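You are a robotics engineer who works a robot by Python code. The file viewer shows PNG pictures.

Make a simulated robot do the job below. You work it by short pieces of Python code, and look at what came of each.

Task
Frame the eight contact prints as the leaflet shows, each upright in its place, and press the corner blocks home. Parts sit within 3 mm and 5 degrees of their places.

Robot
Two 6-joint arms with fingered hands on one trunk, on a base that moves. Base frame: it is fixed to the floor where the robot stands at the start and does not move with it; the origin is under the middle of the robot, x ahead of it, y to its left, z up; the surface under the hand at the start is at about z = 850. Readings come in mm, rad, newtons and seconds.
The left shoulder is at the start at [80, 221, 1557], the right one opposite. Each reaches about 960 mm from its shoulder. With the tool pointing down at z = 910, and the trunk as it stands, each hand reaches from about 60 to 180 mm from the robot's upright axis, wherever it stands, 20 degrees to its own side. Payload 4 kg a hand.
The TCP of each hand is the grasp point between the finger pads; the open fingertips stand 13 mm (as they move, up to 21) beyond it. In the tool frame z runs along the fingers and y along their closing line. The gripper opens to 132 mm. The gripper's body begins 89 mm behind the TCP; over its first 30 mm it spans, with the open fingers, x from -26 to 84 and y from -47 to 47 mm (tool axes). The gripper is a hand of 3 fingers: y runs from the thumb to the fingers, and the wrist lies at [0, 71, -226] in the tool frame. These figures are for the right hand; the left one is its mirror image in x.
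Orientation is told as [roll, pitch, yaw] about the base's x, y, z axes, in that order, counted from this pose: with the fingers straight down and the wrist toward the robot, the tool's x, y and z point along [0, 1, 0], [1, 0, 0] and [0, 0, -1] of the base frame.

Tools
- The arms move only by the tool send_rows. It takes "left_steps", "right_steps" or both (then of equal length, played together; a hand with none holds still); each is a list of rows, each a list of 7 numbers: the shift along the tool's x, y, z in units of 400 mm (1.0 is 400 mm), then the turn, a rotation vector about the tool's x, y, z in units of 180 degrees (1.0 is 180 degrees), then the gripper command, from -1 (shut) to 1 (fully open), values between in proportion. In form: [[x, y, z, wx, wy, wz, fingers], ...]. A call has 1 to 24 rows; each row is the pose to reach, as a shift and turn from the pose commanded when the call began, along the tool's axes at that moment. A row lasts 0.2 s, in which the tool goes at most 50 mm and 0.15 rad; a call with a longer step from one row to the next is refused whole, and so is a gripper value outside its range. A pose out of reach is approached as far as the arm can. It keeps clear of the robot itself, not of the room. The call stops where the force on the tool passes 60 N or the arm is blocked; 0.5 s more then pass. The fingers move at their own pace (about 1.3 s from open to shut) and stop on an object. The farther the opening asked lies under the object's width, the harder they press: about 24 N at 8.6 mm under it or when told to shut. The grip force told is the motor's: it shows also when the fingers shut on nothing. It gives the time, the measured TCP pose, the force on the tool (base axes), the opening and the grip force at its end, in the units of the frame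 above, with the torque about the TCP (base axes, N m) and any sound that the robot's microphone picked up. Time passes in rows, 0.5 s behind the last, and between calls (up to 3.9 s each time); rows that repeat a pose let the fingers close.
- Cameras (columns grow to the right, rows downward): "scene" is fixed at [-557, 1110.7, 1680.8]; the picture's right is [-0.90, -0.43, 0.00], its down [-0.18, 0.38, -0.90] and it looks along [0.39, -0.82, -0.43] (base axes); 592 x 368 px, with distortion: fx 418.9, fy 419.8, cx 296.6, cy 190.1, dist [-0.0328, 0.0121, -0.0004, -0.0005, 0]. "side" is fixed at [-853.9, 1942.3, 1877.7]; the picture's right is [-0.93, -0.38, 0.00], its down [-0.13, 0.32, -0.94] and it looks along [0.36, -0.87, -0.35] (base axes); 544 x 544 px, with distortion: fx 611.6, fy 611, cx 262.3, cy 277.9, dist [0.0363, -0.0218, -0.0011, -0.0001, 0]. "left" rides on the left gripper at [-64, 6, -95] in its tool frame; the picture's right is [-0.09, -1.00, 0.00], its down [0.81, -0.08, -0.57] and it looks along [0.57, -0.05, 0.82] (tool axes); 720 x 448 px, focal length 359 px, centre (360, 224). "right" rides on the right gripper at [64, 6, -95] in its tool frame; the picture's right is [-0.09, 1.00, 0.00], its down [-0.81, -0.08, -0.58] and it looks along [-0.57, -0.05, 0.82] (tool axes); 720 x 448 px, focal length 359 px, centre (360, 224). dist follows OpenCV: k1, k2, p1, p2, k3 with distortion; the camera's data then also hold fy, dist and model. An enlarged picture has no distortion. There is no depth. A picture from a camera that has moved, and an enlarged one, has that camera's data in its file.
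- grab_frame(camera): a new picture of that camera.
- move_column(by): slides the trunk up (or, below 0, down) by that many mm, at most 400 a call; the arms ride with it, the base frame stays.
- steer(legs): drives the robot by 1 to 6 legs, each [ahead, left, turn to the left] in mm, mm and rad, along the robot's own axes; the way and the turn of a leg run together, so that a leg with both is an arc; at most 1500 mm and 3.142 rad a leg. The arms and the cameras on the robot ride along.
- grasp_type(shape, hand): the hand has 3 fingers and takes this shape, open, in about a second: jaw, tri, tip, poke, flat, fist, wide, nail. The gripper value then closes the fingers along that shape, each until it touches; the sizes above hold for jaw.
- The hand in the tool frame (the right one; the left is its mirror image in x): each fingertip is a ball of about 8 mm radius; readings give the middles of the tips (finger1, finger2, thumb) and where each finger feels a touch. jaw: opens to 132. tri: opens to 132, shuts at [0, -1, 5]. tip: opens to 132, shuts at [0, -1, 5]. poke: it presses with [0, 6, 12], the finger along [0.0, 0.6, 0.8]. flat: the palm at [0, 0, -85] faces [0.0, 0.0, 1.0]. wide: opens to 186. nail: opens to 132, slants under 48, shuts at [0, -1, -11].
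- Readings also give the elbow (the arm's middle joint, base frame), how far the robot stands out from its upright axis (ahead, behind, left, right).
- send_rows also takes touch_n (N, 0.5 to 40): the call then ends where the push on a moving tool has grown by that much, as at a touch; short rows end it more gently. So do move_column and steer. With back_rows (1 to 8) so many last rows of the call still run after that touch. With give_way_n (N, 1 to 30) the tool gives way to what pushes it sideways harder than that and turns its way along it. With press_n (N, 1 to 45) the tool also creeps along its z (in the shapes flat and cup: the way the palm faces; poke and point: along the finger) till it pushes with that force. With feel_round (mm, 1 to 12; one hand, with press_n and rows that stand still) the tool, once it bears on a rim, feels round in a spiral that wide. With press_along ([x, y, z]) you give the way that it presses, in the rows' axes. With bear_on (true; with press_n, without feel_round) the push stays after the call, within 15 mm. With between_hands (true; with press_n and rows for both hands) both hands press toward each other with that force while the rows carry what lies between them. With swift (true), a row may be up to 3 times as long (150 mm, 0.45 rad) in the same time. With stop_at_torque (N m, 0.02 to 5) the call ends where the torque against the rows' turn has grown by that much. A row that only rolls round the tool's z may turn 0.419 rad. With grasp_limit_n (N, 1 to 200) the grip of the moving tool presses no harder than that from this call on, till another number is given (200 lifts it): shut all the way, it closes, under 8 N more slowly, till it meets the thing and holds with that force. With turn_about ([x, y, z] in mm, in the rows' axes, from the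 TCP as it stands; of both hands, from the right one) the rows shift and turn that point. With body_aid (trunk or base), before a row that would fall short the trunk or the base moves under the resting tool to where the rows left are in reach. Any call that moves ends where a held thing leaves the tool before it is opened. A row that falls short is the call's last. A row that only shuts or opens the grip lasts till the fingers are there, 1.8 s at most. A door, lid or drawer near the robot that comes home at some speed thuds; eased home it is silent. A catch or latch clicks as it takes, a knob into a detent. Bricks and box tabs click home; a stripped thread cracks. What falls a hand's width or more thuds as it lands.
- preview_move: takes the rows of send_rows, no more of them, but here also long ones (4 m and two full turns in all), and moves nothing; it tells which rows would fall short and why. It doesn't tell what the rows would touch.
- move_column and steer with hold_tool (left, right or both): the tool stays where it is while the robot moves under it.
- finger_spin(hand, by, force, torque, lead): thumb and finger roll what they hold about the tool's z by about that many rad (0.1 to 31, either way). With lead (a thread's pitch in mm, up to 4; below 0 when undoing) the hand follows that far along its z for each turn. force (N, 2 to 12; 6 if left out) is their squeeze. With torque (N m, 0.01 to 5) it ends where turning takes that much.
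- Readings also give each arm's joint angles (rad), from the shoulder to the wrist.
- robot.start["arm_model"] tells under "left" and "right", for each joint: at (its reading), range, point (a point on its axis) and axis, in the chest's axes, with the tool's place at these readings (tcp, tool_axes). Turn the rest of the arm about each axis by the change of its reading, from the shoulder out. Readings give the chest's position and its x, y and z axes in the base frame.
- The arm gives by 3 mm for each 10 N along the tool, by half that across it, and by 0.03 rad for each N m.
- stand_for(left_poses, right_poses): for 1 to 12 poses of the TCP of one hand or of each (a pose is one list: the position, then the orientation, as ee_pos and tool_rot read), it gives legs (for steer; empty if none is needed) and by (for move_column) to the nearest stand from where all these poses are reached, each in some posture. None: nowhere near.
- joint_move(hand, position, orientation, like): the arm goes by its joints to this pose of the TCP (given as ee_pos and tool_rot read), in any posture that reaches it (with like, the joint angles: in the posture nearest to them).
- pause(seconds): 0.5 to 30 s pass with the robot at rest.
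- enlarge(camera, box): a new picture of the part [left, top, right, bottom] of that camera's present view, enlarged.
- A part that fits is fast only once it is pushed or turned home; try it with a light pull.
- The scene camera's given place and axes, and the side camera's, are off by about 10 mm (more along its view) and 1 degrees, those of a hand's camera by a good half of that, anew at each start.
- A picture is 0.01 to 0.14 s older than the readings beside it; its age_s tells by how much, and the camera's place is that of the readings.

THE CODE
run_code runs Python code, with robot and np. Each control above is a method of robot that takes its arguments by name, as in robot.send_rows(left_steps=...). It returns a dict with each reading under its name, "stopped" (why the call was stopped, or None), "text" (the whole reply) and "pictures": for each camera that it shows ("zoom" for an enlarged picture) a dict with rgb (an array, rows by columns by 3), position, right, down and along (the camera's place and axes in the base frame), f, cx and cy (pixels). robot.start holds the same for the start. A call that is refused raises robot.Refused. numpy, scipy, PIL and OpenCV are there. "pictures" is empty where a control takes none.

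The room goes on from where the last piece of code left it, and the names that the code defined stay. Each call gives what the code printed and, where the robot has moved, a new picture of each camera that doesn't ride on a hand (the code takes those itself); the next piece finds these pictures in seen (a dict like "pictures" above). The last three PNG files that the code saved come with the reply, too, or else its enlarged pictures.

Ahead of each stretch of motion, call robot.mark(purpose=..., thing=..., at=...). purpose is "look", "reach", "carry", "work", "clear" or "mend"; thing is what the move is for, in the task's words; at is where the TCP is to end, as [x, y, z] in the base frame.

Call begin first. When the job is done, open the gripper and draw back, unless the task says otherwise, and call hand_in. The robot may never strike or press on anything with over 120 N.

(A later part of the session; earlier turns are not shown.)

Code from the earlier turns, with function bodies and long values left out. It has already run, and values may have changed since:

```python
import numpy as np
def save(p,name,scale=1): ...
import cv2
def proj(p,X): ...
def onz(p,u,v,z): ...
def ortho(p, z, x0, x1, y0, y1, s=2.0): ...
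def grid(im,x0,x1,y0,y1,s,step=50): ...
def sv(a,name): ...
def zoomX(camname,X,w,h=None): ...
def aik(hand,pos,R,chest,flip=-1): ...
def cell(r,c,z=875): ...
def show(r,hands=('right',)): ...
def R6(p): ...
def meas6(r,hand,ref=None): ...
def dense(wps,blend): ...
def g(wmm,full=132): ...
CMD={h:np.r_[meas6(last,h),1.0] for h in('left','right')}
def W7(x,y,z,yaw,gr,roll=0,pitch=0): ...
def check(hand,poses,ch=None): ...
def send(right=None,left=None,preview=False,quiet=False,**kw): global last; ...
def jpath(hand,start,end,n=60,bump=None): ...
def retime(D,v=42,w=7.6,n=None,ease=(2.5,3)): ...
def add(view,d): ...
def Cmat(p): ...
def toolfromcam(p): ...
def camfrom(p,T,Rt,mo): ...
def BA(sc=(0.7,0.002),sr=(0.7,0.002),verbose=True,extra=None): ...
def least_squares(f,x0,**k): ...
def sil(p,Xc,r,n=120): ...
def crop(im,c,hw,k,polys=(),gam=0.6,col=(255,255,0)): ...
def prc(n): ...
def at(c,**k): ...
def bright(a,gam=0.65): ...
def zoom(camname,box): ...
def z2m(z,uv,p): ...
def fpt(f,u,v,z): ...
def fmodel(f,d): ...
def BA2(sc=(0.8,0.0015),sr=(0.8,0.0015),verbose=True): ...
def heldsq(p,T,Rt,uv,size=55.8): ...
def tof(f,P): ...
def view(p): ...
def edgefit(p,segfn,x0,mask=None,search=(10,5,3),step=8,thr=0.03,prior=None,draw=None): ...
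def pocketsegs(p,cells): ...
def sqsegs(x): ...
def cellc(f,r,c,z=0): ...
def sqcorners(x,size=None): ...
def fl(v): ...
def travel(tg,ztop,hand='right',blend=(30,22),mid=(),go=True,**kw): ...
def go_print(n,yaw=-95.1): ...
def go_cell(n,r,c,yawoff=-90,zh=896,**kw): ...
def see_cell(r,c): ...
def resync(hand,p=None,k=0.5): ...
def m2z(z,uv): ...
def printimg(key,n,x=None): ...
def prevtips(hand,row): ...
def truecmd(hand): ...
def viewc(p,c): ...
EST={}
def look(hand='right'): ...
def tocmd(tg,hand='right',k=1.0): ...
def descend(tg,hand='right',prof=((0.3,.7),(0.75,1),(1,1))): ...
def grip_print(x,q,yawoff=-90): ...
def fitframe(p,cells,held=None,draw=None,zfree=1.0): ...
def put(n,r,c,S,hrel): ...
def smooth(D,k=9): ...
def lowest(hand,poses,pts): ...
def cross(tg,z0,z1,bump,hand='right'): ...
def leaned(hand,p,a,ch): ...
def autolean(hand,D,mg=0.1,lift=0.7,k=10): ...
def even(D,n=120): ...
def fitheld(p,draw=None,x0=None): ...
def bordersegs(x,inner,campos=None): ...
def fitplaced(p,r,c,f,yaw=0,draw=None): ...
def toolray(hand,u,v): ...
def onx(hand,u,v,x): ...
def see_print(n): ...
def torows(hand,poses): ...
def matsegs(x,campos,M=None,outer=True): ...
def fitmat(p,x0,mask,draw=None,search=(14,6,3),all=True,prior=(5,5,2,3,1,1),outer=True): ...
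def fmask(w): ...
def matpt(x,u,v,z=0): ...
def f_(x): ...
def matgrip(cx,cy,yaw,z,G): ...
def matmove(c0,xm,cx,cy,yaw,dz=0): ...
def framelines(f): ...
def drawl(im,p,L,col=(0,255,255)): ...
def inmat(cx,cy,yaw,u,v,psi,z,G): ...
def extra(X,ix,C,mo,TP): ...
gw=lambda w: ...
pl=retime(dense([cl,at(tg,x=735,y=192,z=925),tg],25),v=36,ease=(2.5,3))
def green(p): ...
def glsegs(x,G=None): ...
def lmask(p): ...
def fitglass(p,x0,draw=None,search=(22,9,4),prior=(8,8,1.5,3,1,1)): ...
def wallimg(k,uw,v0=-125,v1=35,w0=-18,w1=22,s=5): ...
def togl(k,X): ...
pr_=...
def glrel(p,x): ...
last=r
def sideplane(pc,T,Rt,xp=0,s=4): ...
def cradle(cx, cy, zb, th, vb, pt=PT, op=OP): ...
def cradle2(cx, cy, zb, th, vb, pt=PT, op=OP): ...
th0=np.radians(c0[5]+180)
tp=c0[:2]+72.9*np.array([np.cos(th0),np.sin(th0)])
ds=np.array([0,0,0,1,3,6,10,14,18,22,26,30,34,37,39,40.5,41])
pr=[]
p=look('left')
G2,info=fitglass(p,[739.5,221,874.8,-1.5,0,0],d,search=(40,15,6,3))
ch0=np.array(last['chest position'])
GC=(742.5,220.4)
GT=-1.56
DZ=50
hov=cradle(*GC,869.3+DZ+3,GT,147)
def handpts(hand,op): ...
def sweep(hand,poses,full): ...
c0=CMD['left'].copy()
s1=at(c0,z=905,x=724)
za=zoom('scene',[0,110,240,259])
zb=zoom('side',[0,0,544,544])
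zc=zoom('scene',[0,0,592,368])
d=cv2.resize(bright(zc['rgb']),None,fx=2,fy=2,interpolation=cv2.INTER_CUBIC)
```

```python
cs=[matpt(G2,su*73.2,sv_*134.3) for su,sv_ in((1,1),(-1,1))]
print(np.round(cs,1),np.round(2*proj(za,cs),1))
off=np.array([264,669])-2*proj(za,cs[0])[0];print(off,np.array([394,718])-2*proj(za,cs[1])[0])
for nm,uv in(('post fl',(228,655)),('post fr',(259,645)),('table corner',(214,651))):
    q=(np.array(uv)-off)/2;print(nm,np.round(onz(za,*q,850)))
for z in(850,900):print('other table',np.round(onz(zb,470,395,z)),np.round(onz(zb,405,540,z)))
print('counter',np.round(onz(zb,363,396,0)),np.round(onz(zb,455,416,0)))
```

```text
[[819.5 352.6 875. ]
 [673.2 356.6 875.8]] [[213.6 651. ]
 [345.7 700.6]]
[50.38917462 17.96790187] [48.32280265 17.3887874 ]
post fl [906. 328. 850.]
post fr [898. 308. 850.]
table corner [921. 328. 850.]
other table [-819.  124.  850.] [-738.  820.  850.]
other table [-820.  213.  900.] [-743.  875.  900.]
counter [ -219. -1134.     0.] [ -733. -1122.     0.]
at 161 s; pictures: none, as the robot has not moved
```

```python
c0=CMD['left'].copy();s1=at(c0,z=903,x=726,g=gw(122))
D=jpath('left',s1,hov['left'],80,[0,-.24,0,.5,0,0,0])
S=sweep('left',D,186);ex=np.maximum(S[...,0].max(1)-850,0)
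from scipy.ndimage import gaussian_filter1d
t=np.linspace(0,1,80);ex=ex.max()*np.exp(-((t-.68)/.17)**2)*np.clip((1-t)/.15,0,1);D[:,0]-=ex
DL=np.vstack([np.linspace(c0,s1,12)[:-1],D])
DL=np.array([gaussian_filter1d(np.pad(DL[:,j],6,'reflect',reflect_type='odd'),2)[6:-6] for j in range(7)]).T
# the first 20 mm straight up go slowly
prL=np.vstack([at(c0,z=887),retime(DL[4:],v=60,w=14.5,n=23,ease=(3,3))]);print(len(prL))
S=sweep('left',prL,186);print('zmin',np.round(S[...,2].min(1)),'xmax',np.round(S[...,0].max(1)));print(check('left',prL))
c1=CMD['right'].copy()
DR=dense([c1,at(c1,x=345,y=-330,z=960,yaw=-165,pitch=2),at(hov['right'],x=520,y=-10,z=965,yaw=-112,pitch=7),at(hov['right'],x=715,y=95,z=955),hov['right']],[100,120,30])
prR=retime(DR,v=48,w=9,n=len(prL),ease=(3,4));print(len(prR),check('right',prR))
S=sweep('right',prR,132);print('zmin',np.round(S[...,2].min(1)),'ymax',np.round(S[...,1].max(1)))
def leafdist(S):
    A=np.array([603,-138,857.]);B=np.array([560,-555,857.]);e=(B-A)/np.linalg.norm(B-A);n0=np.cross([0,0,1],e);up=np.cos(np.radians(30))*np.array([0,0,1])+np.sin(np.radians(30))*n0
    q=S-A;a=np.clip(q@e,0,420);b=np.clip(q@up,0,300)
    return np.linalg.norm(q-a[...,None]*e-b[...,None]*up,axis=-1)
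print('leaflet',np.round(leafdist(S).min(1)))
print(np.round(prL[:,:6]).astype(int).tolist())
```

```text
25
zmin [874. 885. 892. 899. 907. 916. 927. 937. 948. 957. 965. 970. 973. 972. 968. 962. 955. 946. 938. 931. 922. 912. 910. 912. 913.] xmax [810. 804. 798. 791. 784. 778. 775. 773. 774. 776. 778. 796. 815. 829. 839. 844. 847. 854. 854. 847. 834. 839. 837. 832. 831.]
0.06/1.27 0.06/1.3 0.16/1.34 0.34/1.39 0.56/1.43 0.69/1.47 0.66/1.5 0.63/1.52 0.6/1.53 0.57/1.54 0.54/1.53 0.5/1.52 0.46/1.51 0.43/1.5 0.4/1.48 0.37/1.44 0.34/1.38 0.32/1.3 0.3/1.2 0.29/1.08 0.27/0.96 0.25/0.83 0.24/0.73 0.23/0.67 0.23/0.64
25 0.25/1.95 0.22/2.0 0.19/2.08 0.15/2.17 0.11/2.25 0.09/2.32 0.08/2.37 0.08/2.41 0.09/2.43 0.11/2.42 0.12/2.41 0.14/2.38 0.16/2.34 0.17/2.28 0.19/2.21 0.21/2.11 0.23/2.0 0.25/1.86 0.28/1.71 0.32/1.54 0.35/1.34 0.4/1.13 0.45/0.96 0.49/0.85 0.51/0.81
zmin [921. 924. 927. 931. 936. 939. 942. 944. 945. 945. 945. 946. 946. 946. 946. 945. 944. 942. 940. 938. 935. 931. 923. 915. 913.] ymax [-481. -464. -436. -404. -362. -322. -282. -244. -207. -172. -138. -105.  -72.  -41.  -12.   15.   41.   66.   87.  105.  123.  138.  149.  155.  157.]
leaflet [206. 205. 204. 204. 204. 203. 200. 195. 188. 179. 170. 161. 156. 147. 132. 122. 114. 117. 122. 124. 138. 158. 169. 173. 174.]
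[[729, 220, 887, 0, 0, -179], [726, 219, 899, 0, 0, -179], [722, 211, 906, 6, -1, -174], [718, 196, 915, 14, -3, -166], [716, 180, 927, 24, -7, -158], [716, 166, 943, 33, -13, -150], [720, 156, 961, 40, -21, -143], [727, 151, 979, 47, -30, -136], [737, 150, 997, 51, -40, -129], [748, 155, 1012, 54, -50, -121], [760, 164, 1024, 52, -61, -111], [772, 177, 1032, 40, -71, -90], [783, 194, 1034, 7, -76, -50], [791, 213, 1031, -31, -73, -3], [797, 232, 1024, -48, -64, 22], [802, 251, 1012, -52, -53, 35], [806, 270, 997, -51, -42, 43], [809, 287, 981, -48, -31, 49], [808, 301, 965, -42, -21, 55], [803, 313, 951, -35, -11, 61], [793, 322, 940, -27, -2, 68], [777, 328, 934, -17, 5, 76], [760, 331, 934, -8, 10, 83], [749, 332, 935, -2, 12, 87], [746, 332, 935, 0, 13, 88]]
at 161 s; pictures: none, as the robot has not moved
```

```python
print(np.round(aik('left',hov['left'][:3],R6(hov['left']),ch0)[0],2))
D=jpath('left',s1,hov['left'],80,[0,-.05,0,.22,0,-.5,0])
DL=np.vstack([np.linspace(c0,s1,12)[:-1],D])
DL=np.array([gaussian_filter1d(np.pad(DL[:,j],6,'reflect',reflect_type='odd'),2)[6:-6] for j in range(7)]).T
prL=np.vstack([at(c0,z=887),retime(DL[4:],v=60,w=15,n=23,ease=(3,3))]);print(len(prL))
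S=sweep('left',prL,186);print('zmin',np.round(S[...,2].min(1)),'xmax',np.round(S[...,0].max(1)),'ymin',np.round(S[...,1].min(1)));print(check('left',prL))
print(np.round(prL[:,:6]).astype(int).tolist())
prR=retime(DR,v=48,w=9,n=len(prL),ease=(3,4));print(len(prR))
SR=sweep('right',prR,132);print('hands apart',[int(np.linalg.norm(a[:,None]-b[None],axis=-1).min()) for a,b in zip(S,SR)])
if len(prL)<=24: send(left=prL,right=prR,preview=True)
```

```text
[ 0.2   0.98  0.    0.64  0.93 -1.78  1.48]
24
zmin [874. 885. 886. 884. 884. 887. 893. 900. 909. 917. 925. 931. 936. 939. 940. 939. 938. 936. 935. 924. 917. 914. 913. 913.] xmax [810. 804. 794. 780. 770. 767. 762. 756. 748. 740. 752. 777. 798. 814. 823. 826. 830. 829. 822. 823. 830. 832. 831. 831.] ymin [172. 172. 168. 161. 136. 117. 104.  97.  99. 105. 113. 128. 149. 175. 204. 211. 223. 238. 257. 271. 277. 280. 283. 284.]
0.06/1.27 0.06/1.3 0.16/1.31 0.32/1.31 0.53/1.32 0.43/1.32 0.34/1.32 0.26/1.31 0.19/1.3 0.12/1.28 0.07/1.26 0.03/1.23 -0.01/1.2 -0.03/1.16 -0.04/1.11 -0.04/1.07 -0.02/1.01 0.0/0.95 0.04/0.89 0.08/0.82 0.13/0.75 0.18/0.69 0.22/0.65 0.23/0.64
[[729, 220, 887, 0, 0, -179], [726, 220, 898, 0, 0, -179], [716, 212, 904, 4, -3, -174], [703, 200, 909, 10, -9, -167], [691, 185, 917, 16, -17, -157], [684, 172, 929, 20, -26, -148], [682, 162, 942, 21, -34, -137], [685, 156, 956, 20, -42, -124], [692, 154, 968, 14, -49, -109], [703, 156, 978, 5, -54, -89], [716, 163, 985, -8, -55, -67], [729, 174, 988, -19, -53, -45], [743, 189, 989, -28, -48, -26], [755, 207, 986, -34, -42, -10], [764, 226, 981, -36, -35, 3], [771, 247, 974, -35, -27, 15], [774, 267, 966, -33, -19, 26], [774, 286, 958, -30, -12, 36], [771, 302, 951, -25, -5, 47], [765, 315, 944, -19, 1, 58], [758, 325, 939, -12, 7, 70], [751, 330, 937, -6, 11, 80],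 [747, 332, 936, -1, 12, 86], [746, 332, 935, 0, 13, 88]]
24
hands apart [740, 718, 680, 634, 570, 515, 471, 430, 399, 373, 357, 342, 308, 279, 257, 241, 221, 202, 181, 159, 143, 133, 128, 127]
left hand would fall short: row 13, 14, 15, 16, 17, 18, 19, 20 (row 13: joint 5 at its end (1 is at the shoulder); short by 9.0 mm and 0.122 rad; another posture of the arm reaches the last pose; with body_aid the robot looks for a place from which the rows are in reach)
left fingertips at the last pose, as now bent (base frame): [[759.0, 402.0, 915.0], [735.0, 403.0, 915.0], [743.0, 258.0, 949.0]]
right fingertips at the last pose, as now bent (base frame): [[750.0, 64.0, 923.0], [726.0, 64.0, 923.0], [740.0, 156.0, 946.0]]
at 161 s; pictures: scene, side
```

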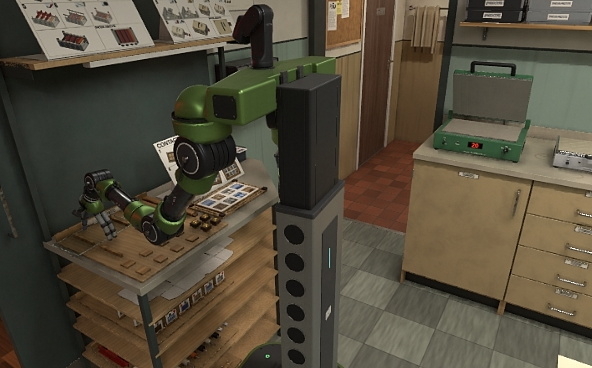

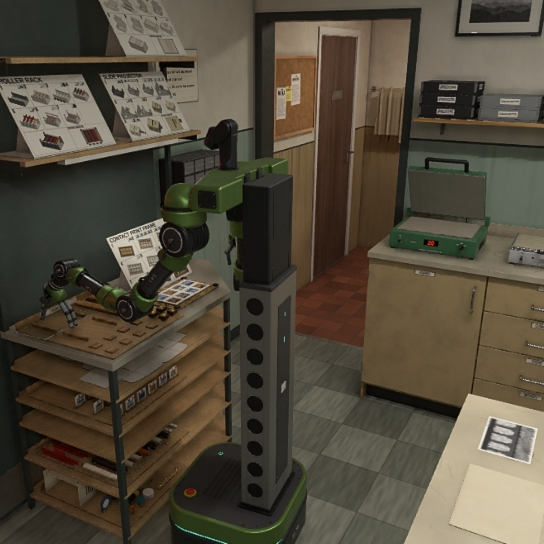

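```python
s1=at(c0,z=912,x=725,g=gw(120))
D=jpath('left',s1,hov['left'],80,[0,-.07,0,.24,0,-.32,0])
DL=np.vstack([np.linspace(c0,s1,12)[:-1],D])
DL=np.array([gaussian_filter1d(np.pad(DL[:,j],6,'reflect',reflect_type='odd'),2)[6:-6] for j in range(7)]).T
prL=np.vstack([at(c0,z=888),retime(DL[3:],v=60,w=15.5,n=23,ease=(3,3))]);print(len(prL))
S=sweep('left',prL,186);print('zmin',np.round(S[...,2].min(1)),'xmax',np.round(S[...,0].max(1)));print(check('left',prL))
prR=retime(DR,v=48,w=9,n=len(prL),ease=(3,4))
txt=robot.preview_move(left_steps=torows('left',prL),right_steps=torows('right',prR))['text'];print(txt)
if 'fall short' not in txt and len(prL)<=24 and S[...,0].max()<862:
    robot.mark(purpose="reach",thing="glass",at=[745.6,332.4,885])
    r=send(left=prL,right=prR,swift=True)
    pl=look('left');pr_=look('right');save(pl,'a.png');save(pr_,'b.png');save(zoomX('side',[740,220,900],110),'c.png')
```

```text
24
zmin [875. 886. 897. 896. 897. 901. 906. 913. 921. 929. 935. 941. 944. 946. 945. 944. 941. 938. 935. 925. 917. 913. 913. 913.] xmax [810. 805. 796. 785. 775. 775. 773. 770. 765. 758. 778. 804. 826. 843. 852. 853. 855. 852. 841. 832. 836. 835. 832. 831.]
0.06/1.27 0.05/1.3 0.13/1.33 0.31/1.34 0.52/1.34 0.5/1.35 0.44/1.34 0.37/1.34 0.32/1.32 0.27/1.31 0.22/1.28 0.19/1.26 0.16/1.22 0.14/1.18 0.12/1.14 0.11/1.09 0.11/1.03 0.12/0.97 0.13/0.91 0.15/0.84 0.18/0.76 0.2/0.7 0.22/0.66 0.23/0.64
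every row is in reach
left fingertips at the last pose, as now bent (base frame): [[759.0, 402.0, 915.0], [735.0, 403.0, 915.0], [743.0, 258.0, 949.0]]
right fingertips at the last pose, as now bent (base frame): [[750.0, 64.0, 923.0], [726.0, 64.0, 923.0], [740.0, 156.0, 946.0]]
right meas-cmd [-3.45 -0.17  3.3   0.17  0.06 -0.17]
left meas-cmd [-1.85 -0.13  0.1   0.12  0.24  0.03]
t 167.1 stopped None chest [12.9, 102.2, 1332.4] base [4.5, 98.2, 0.002]
  right [736.0, 108.2, 938.8] [  0.17  13.06 -91.73] F [1.0, 0.3, 1.0] M [0.0, 0.01, 0.0] w 57.9 gf 0.0
   tips [[12.0, 36.9, 5.5], [-11.4, 36.7, 4.7], [0.4, -36.9, 3.9]] q [-0.164, 0.848, 0.0, 0.927, 0.902, -1.538, 1.845]
  left [743.7, 332.3, 935.6] [ 0.11 13.24 88.46] F [0.0, -0.4, -0.1] M [-0.02, -0.02, 0.01] w 57.9 gf 0.0
   tips [[-11.7, 37.1, 4.6], [11.9, 36.5, 4.6], [0.7, -38.2, 4.4]] q [0.194, 0.934, 0.0, 0.756, 0.937, -1.815, 1.532]
  * left joints allow a turn about the tool's z of [0.349, -1.396]
  * right joints allow a turn about the tool's z of [1.047, -0.524]
L58 read-cmd [-1.9 -0.1  0.1] [-4.1  2.1  0. ] cam-cmd [-2.3  0.4 -0.8] [-5.7  5.3  2.8]
R59 read-cmd [-3.4 -0.2  3.3] [ 1.  -3.  -3.7] cam-cmd [-3.3 -0.5  2.6] [ 0.7 -1.8 -3.2]
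Traceback (most recent call last):
  File "code99", line 12, in <module>
    pl=look('left');pr_=look('right');save(pl,'a.png');save(pr_,'b.png');save(zoomX('side',[740,220,900],110),'c.png')
                                                                              ~~~~~^^^^^^^^^^^^^^^^^^^^^^^^^^
  File "code4", line 6, in zoomX
    return robot.enlarge(camera=camname,box=[float(uv[0]-w/2),float(uv[1]-h/2),float(uv[0]+w/2),float(uv[1]+h/2)])['pictures']['zoom']
           ~~~~~~~~~~~~~^^^^^^^^^^^^^^^^^^^^^^^^^^^^^^^^^^^^^^^^^^^^^^^^^^^^^^^^^^^^^^^^^^^^^^^^^^^^^^^^^^^^^^^^^^
Refused: -1.677216065979394 is not a number from 0 to 544
at 167 s; pictures: scene, side, a.png, b.png
```

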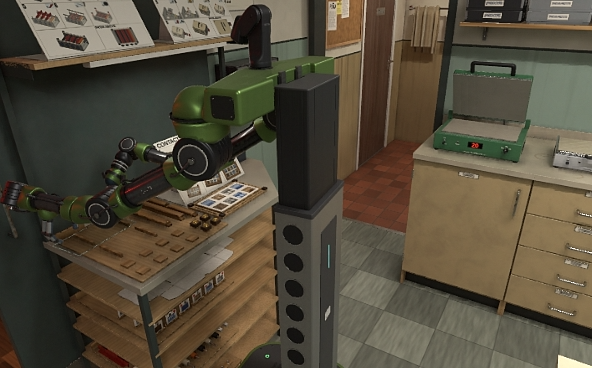

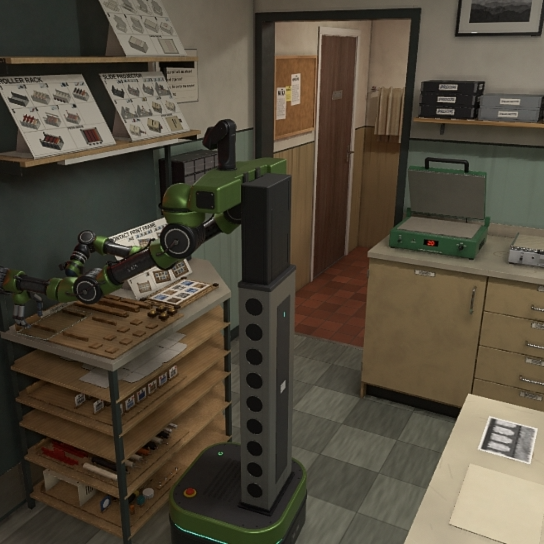

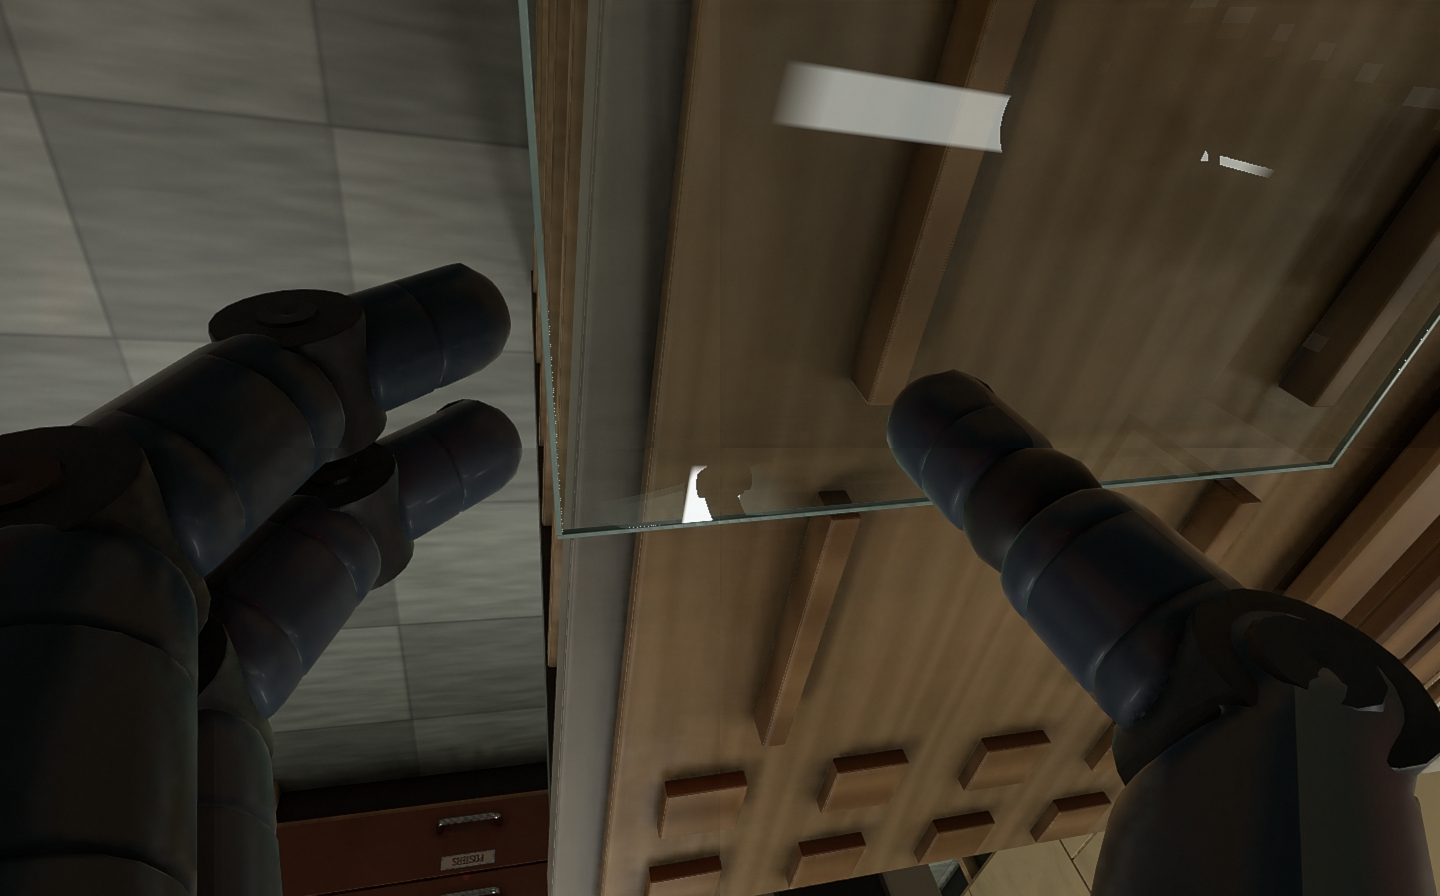

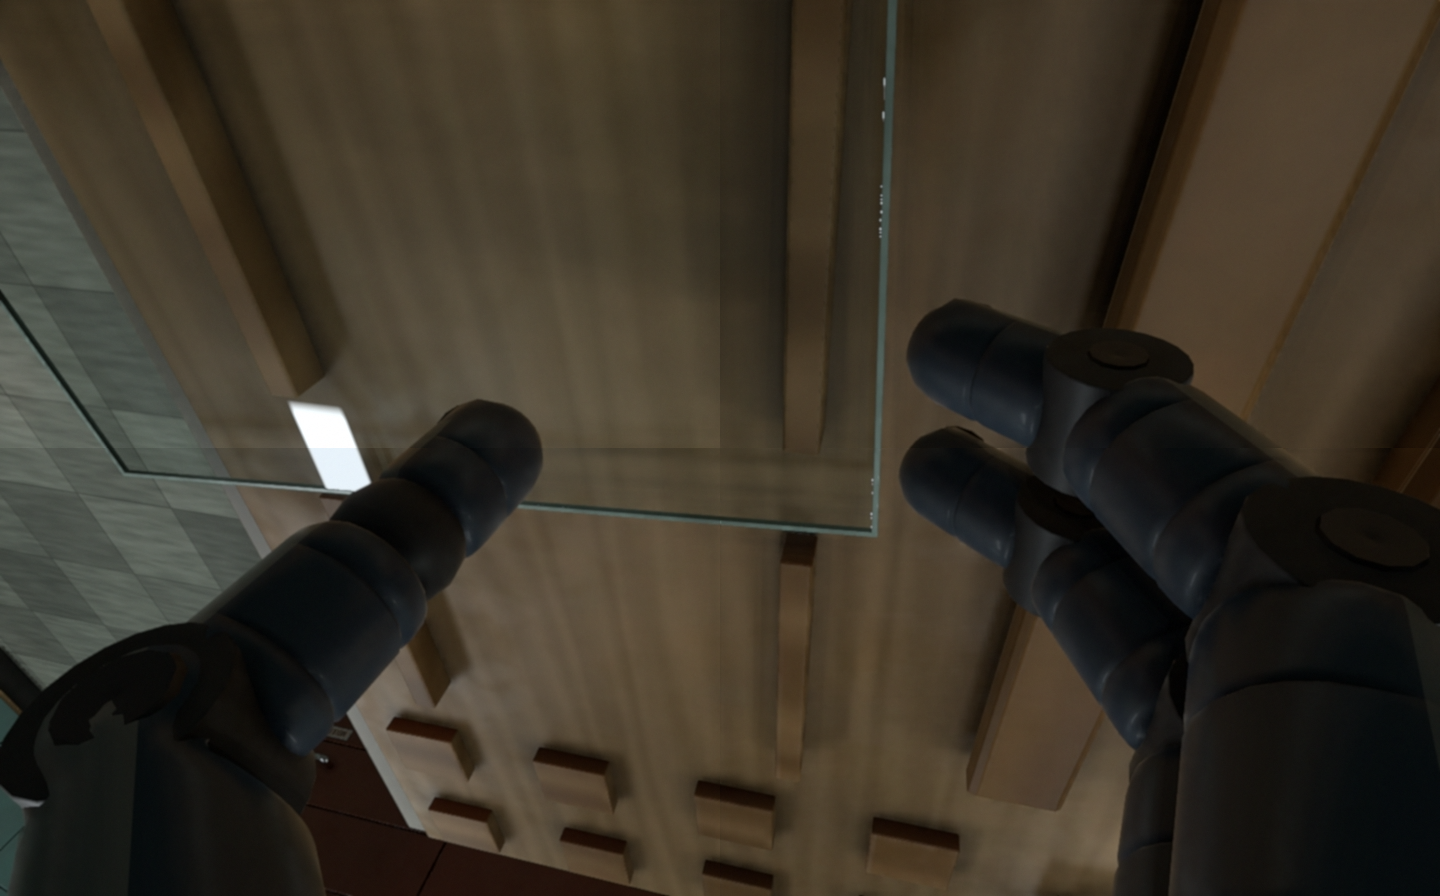

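```python
def fit2(x0,search=(14,6,3)):
    out={}
    for h,pp in(('left',pl),('right',pr_)):
        d=np.asarray(pp['rgb']).astype(np.uint8).copy()
        x,info=fitglass(pp,x0,d,search=search,prior=(8,8,1.0,3,.5,.5));out[h]=x
        T,Rt=pp['Tt'],pp['Rtt'];O=matpt(x,0,0);eu=matpt(x,1,0)-O;ev=matpt(x,0,1)-O;ew=np.cross(eu,ev)
        tp=(T+(Rt@pp['tips'].T).T-O)@np.array([eu,ev,ew]).T
        print(h,np.round(x,2),info,'tips in glass frame',np.round(tp,1).tolist())
        sv(bright(d),'a.png' if h=='left' else 'b.png')
    return out
GG=fit2([742.5,220.4,875,-1.56,0,0])
o=ortho(pr_,880,520,840,-20,140,3);sv(bright(grid(o,520,840,-20,140,3,20)),'c.png')
```

```text
left [739.61 221.64 875.11  -1.11   0.25  -0.04] (78, 0.08, 1.0) tips in glass frame [[13.9, 146.2, 46.4], [-9.7, 145.7, 46.6], [1.0, 73.1, 64.2]]
right [740.47 219.85 875.03  -1.17  -0.1    0.  ] (60, 0.1, 0.97) tips in glass frame [[9.9, -146.7, 49.2], [-13.5, -146.5, 50.0], [-1.0, -75.1, 67.5]]
at 167 s; pictures: a.png, b.png, c.png
```

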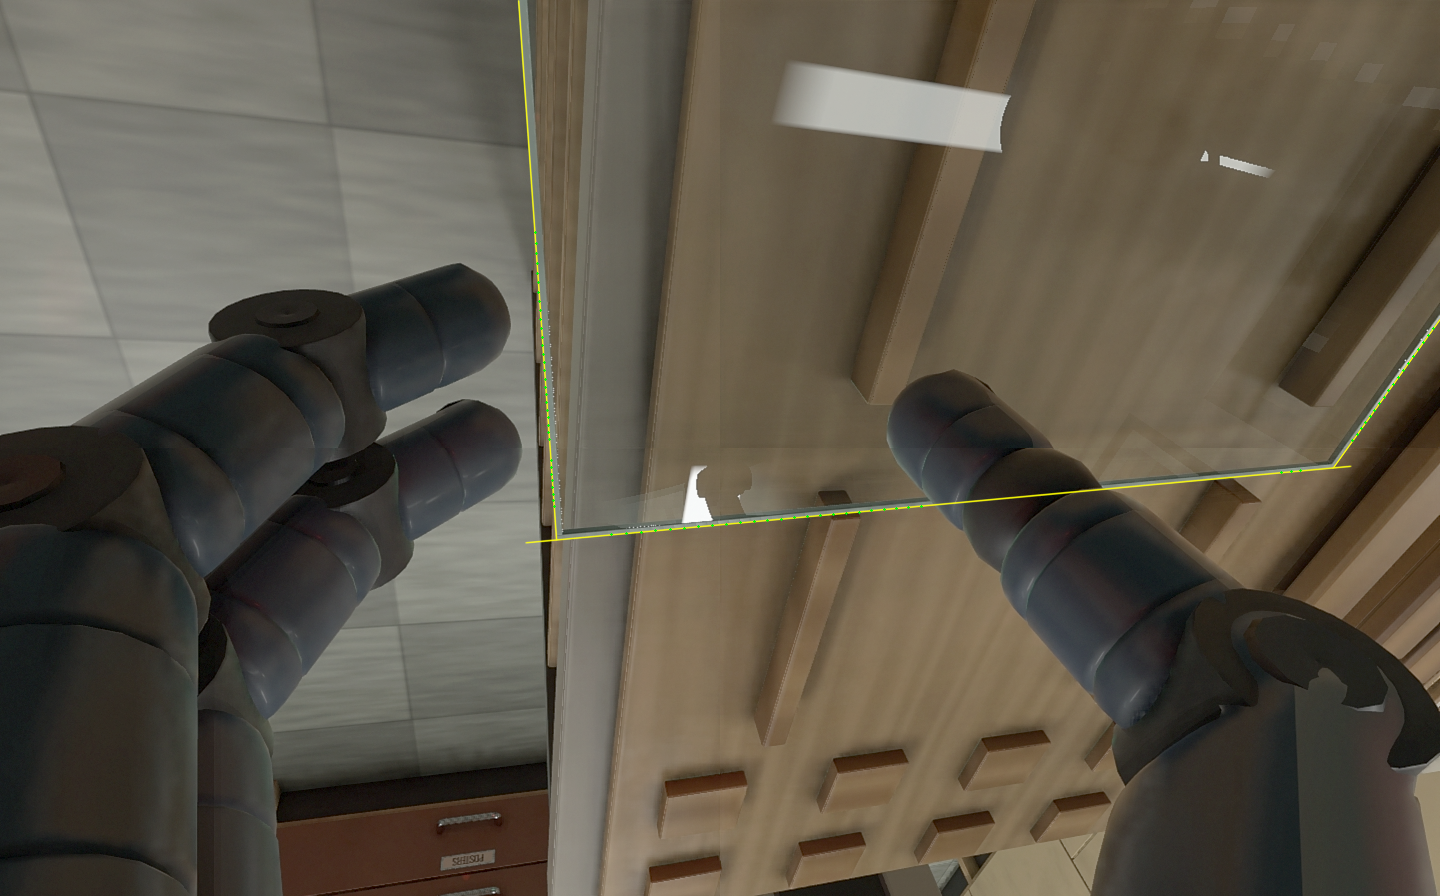

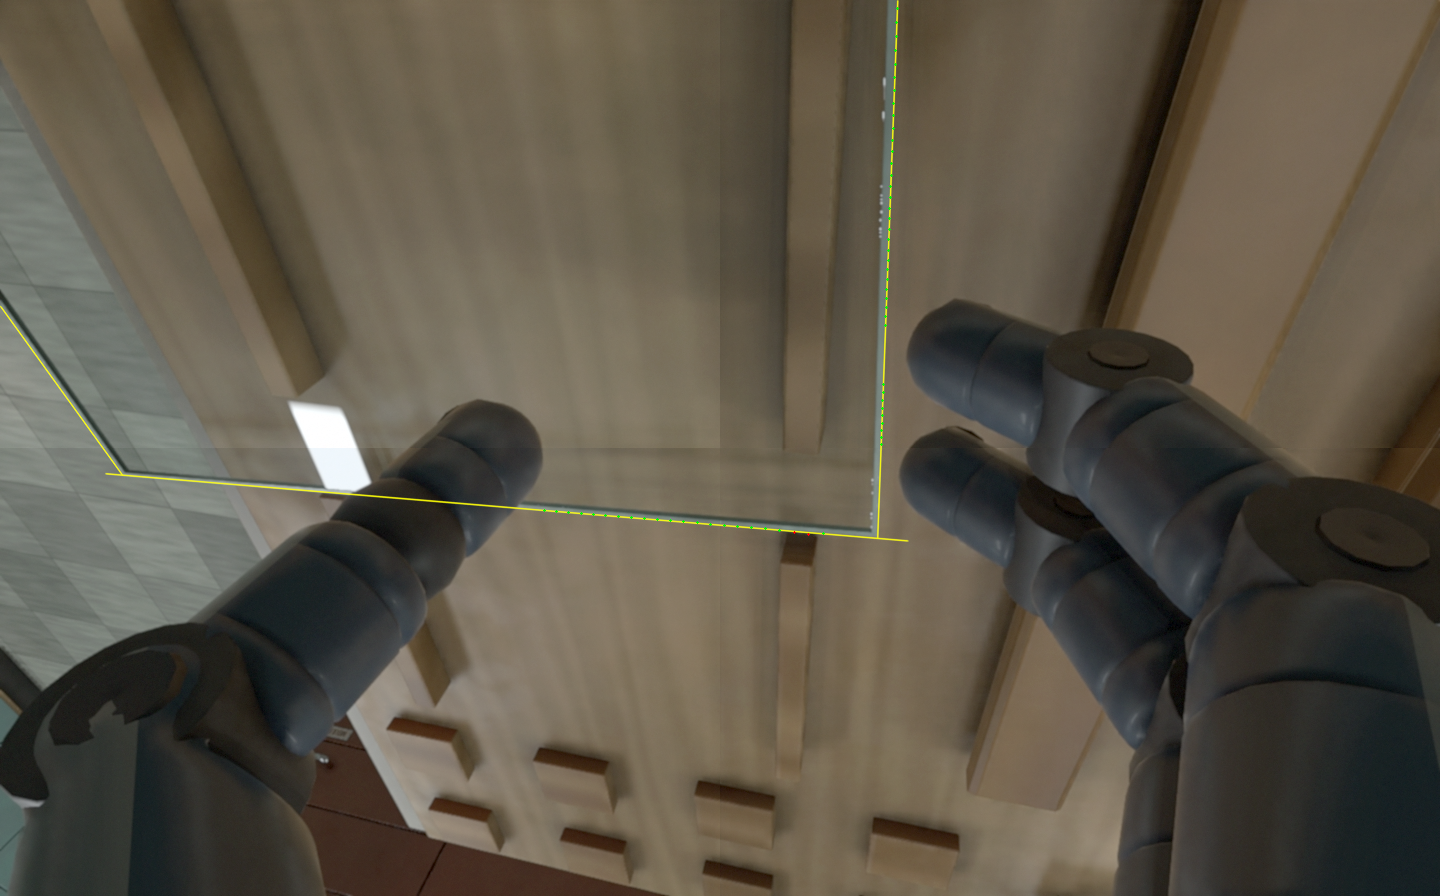

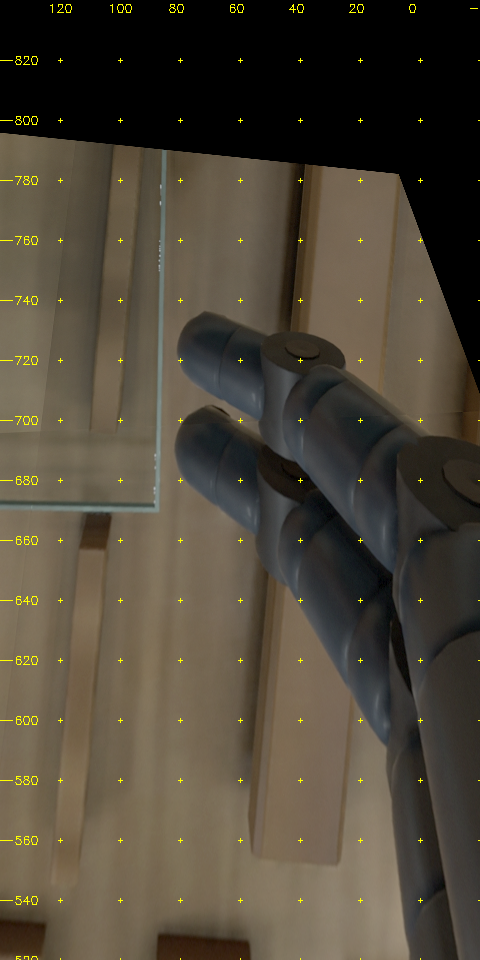

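```python
r=robot.move_column(by=-52,touch_n=4);last=r;show(r,['left','right'])
for h in('left','right'):CMD[h][2]-=52;truecmd(h)
pl=look('left');pr_=look('right')
GG=fit2([740,220.5,875,-1.15,0,0])
save(zoom('side',[0,270,120,390]),'c.png')
```

```text
t 170.9 stopped None chest [12.9, 102.1, 1282.2] base [4.5, 98.2, 0.002]
  left [745.9, 332.3, 881.5] [ 0.06 13.24 88.64] F [-0.5, -0.2, -0.1] M [0.02, -0.02, -0.01] w 57.9 gf 0.0
   tips [[-11.7, 37.1, 4.6], [11.9, 36.5, 4.6], [0.7, -38.2, 4.4]] q [0.192, 0.935, 0.0, 0.742, 0.935, -1.808, 1.525]
  right [736.8, 108.2, 887.1] [  0.17  13.01 -91.73] F [1.0, 0.5, 1.3] M [0.01, 0.01, 0.01] w 57.9 gf 0.0
   tips [[12.0, 36.9, 5.5], [-11.4, 36.7, 4.7], [0.4, -36.9, 3.9]] q [-0.166, 0.848, 0.0, 0.923, 0.902, -1.534, 1.841]
truecmd [744.82 331.72 883.37   0.    12.99  88.44] was [745.55 332.43 883.5   -0.    13.    88.44] rms 0.28
truecmd [736.4  108.89 886.63   0.22  13.09 -91.44] was [739.45 108.37 883.5    0.    13.   -91.56] rms 0.28
L60 read-cmd [ 1.1  0.6 -1.9] [-4.3  1.1  3.2] cam-cmd [-2.1  1.   0.2] [-4.4  3.1  4.2]
R61 read-cmd [ 0.4 -0.7  0.5] [-1.4  0.9 -4.9] cam-cmd [-0.6 -0.3  0.6] [-0.9  4.3 -5.2]
left [740.81 222.13 874.98  -0.88   0.19  -0.  ] (58, 0.23, 0.95) tips in glass frame [[13.8, 145.3, -5.8], [-9.8, 144.9, -5.6], [0.8, 72.2, 11.9]]
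right [739.75 220.06 875.    -1.14  -0.08  -0.  ] (82, 0.12, 1.0) tips in glass frame [[10.5, -146.5, -1.8], [-12.9, -146.3, -1.0], [-0.4, -74.9, 16.5]]
at 171 s; pictures: scene, side, a.png, b.png, c.png
```

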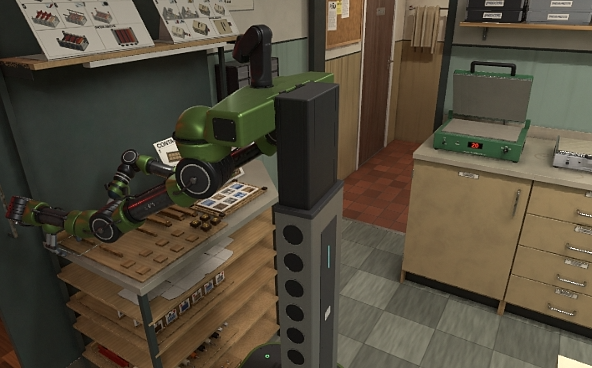

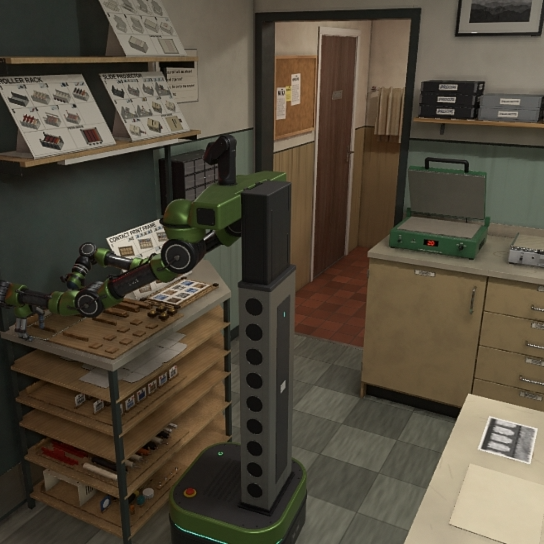

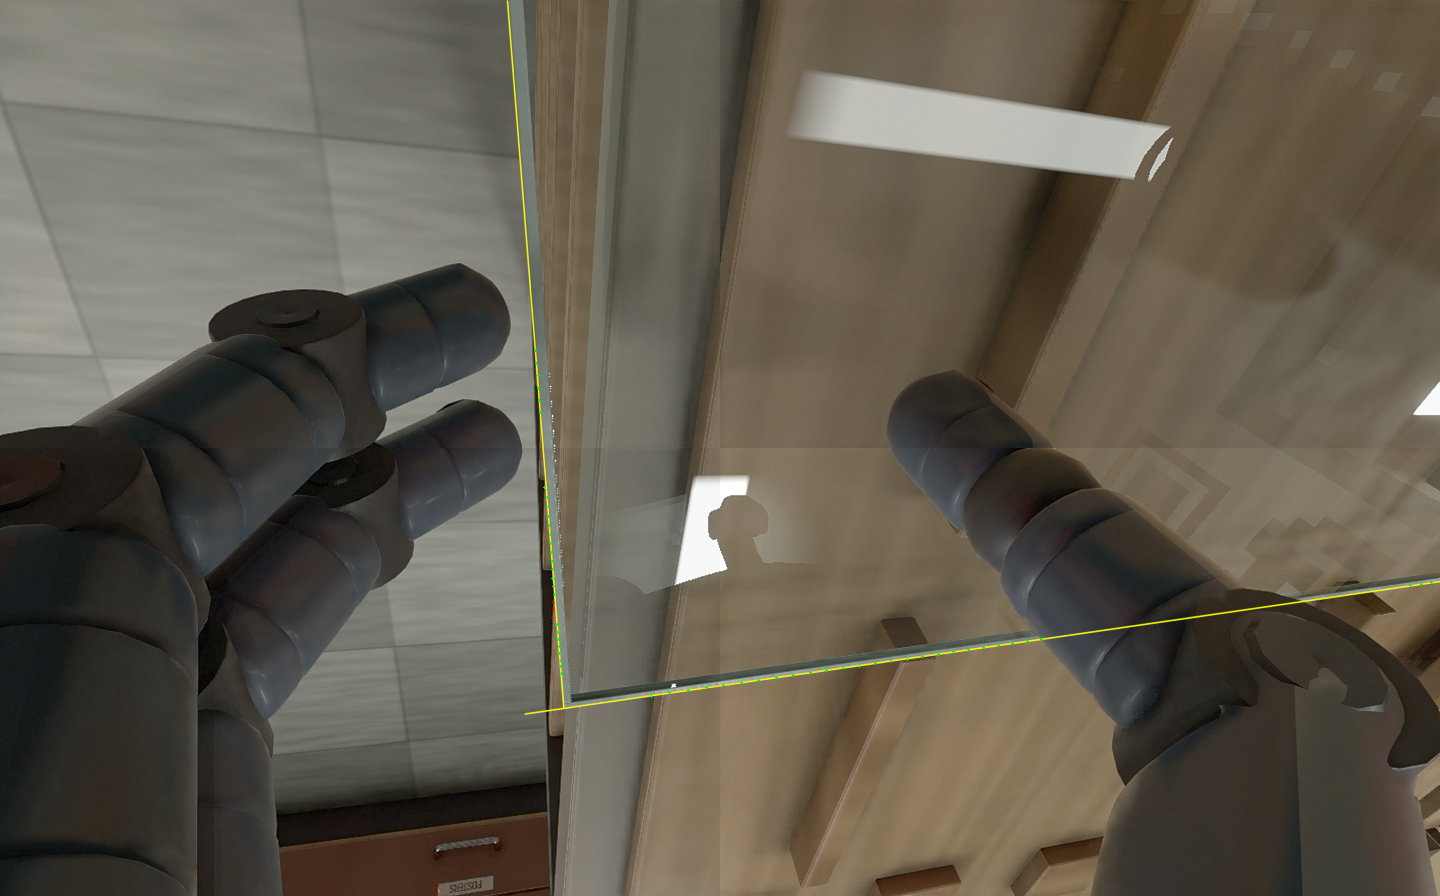

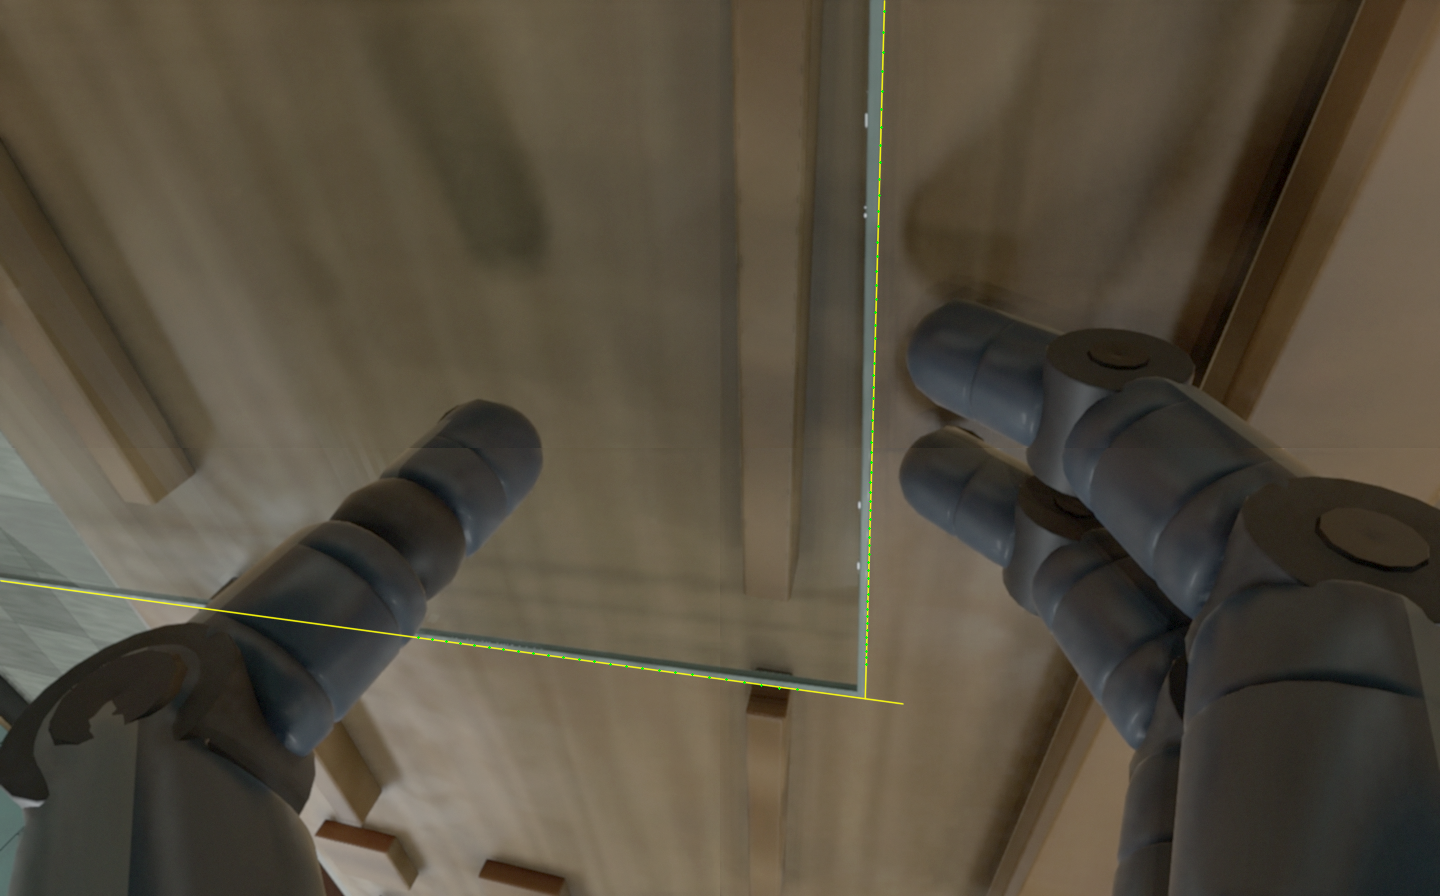

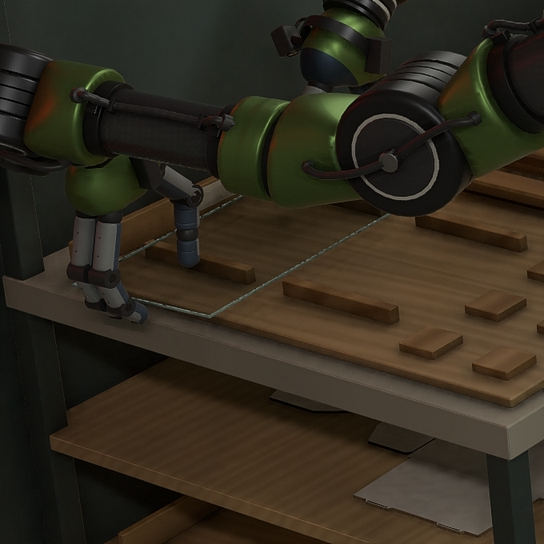

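```python
cL=CMD['left'].copy();cR=CMD['right'].copy()
prL=[at(cL,x=cL[0]-1),at(cL,x=cL[0]-1.8,y=cL[1]-1),at(cL,x=cL[0]-1.8,y=cL[1]-3.5)]
prR=[at(cR,z=cR[2]-3,x=cR[0]+.7),at(cR,z=cR[2]-4.5,x=cR[0]+1.3,y=cR[1]+1.5),at(cR,z=cR[2]-4.5,x=cR[0]+1.3,y=cR[1]+4.8)]
r=send(left=prL,right=prR)
pl=look('left');pr_=look('right')
GG=fit2([740,220.5,875,-1.15,0,0])
```

```text
right meas-cmd [ 0.4   0.11 -0.63 -0.17 -0.08 -0.29]
left meas-cmd [-0.22 -0.92  0.83  0.11  0.13  0.14]
t 171.9 stopped None chest [12.8, 102.1, 1282.2] base [4.5, 98.2, 0.002]
  right [738.1, 113.8, 881.5] [  0.06  13.01 -91.73] F [-0.6, -0.2, 0.7] M [-0.05, 0.02, 0.02] w 57.9 gf 0.0
   tips [[12.0, 36.9, 5.5], [-11.4, 36.7, 4.7], [0.4, -36.9, 3.9]] q [-0.173, 0.859, 0.0, 0.887, 0.901, -1.515, 1.827]
  left [742.8, 327.3, 884.2] [ 0.11 13.12 88.58] F [0.0, -0.7, 0.0] M [0.02, 0.02, 0.0] w 57.9 gf 0.1
   tips [[-11.7, 37.1, 4.6], [11.9, 36.5, 4.6], [0.7, -38.2, 4.4]] q [0.187, 0.918, 0.0, 0.777, 0.939, -1.813, 1.541]
  * right_touch [None, [-11.6, 38.0, 14.9], None]
  * left joints allow a turn about the tool's z of [0.349, -1.396]
  * right joints allow a turn about the tool's z of [1.047, -0.524]
L62 read-cmd [-0.2 -0.9  0.8] [-2.3  2.   2. ] cam-cmd [-1.2 -0.1 -0.5] [-4.1  3.5  3.6]
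R63 read-cmd [ 0.4  0.1 -0.6] [-1.4  2.9 -4.4] cam-cmd [0.1 0.1 0.8] [-1.3  3.4 -5.4]
left [739.72 220.5  875.01  -0.62   0.02   0.  ] (29, 0.13, 1.0) tips in glass frame [[13.7, 142.2, -4.5], [-9.9, 142.0, -4.3], [0.3, 69.1, 12.9]]
right [739.39 220.08 875.01  -1.16  -0.08   0.  ] (65, 0.18, 1.0) tips in glass frame [[12.4, -141.1, -6.6], [-11.0, -140.9, -5.8], [1.5, -69.5, 11.6]]
at 172 s; pictures: scene, side, a.png, b.png
```

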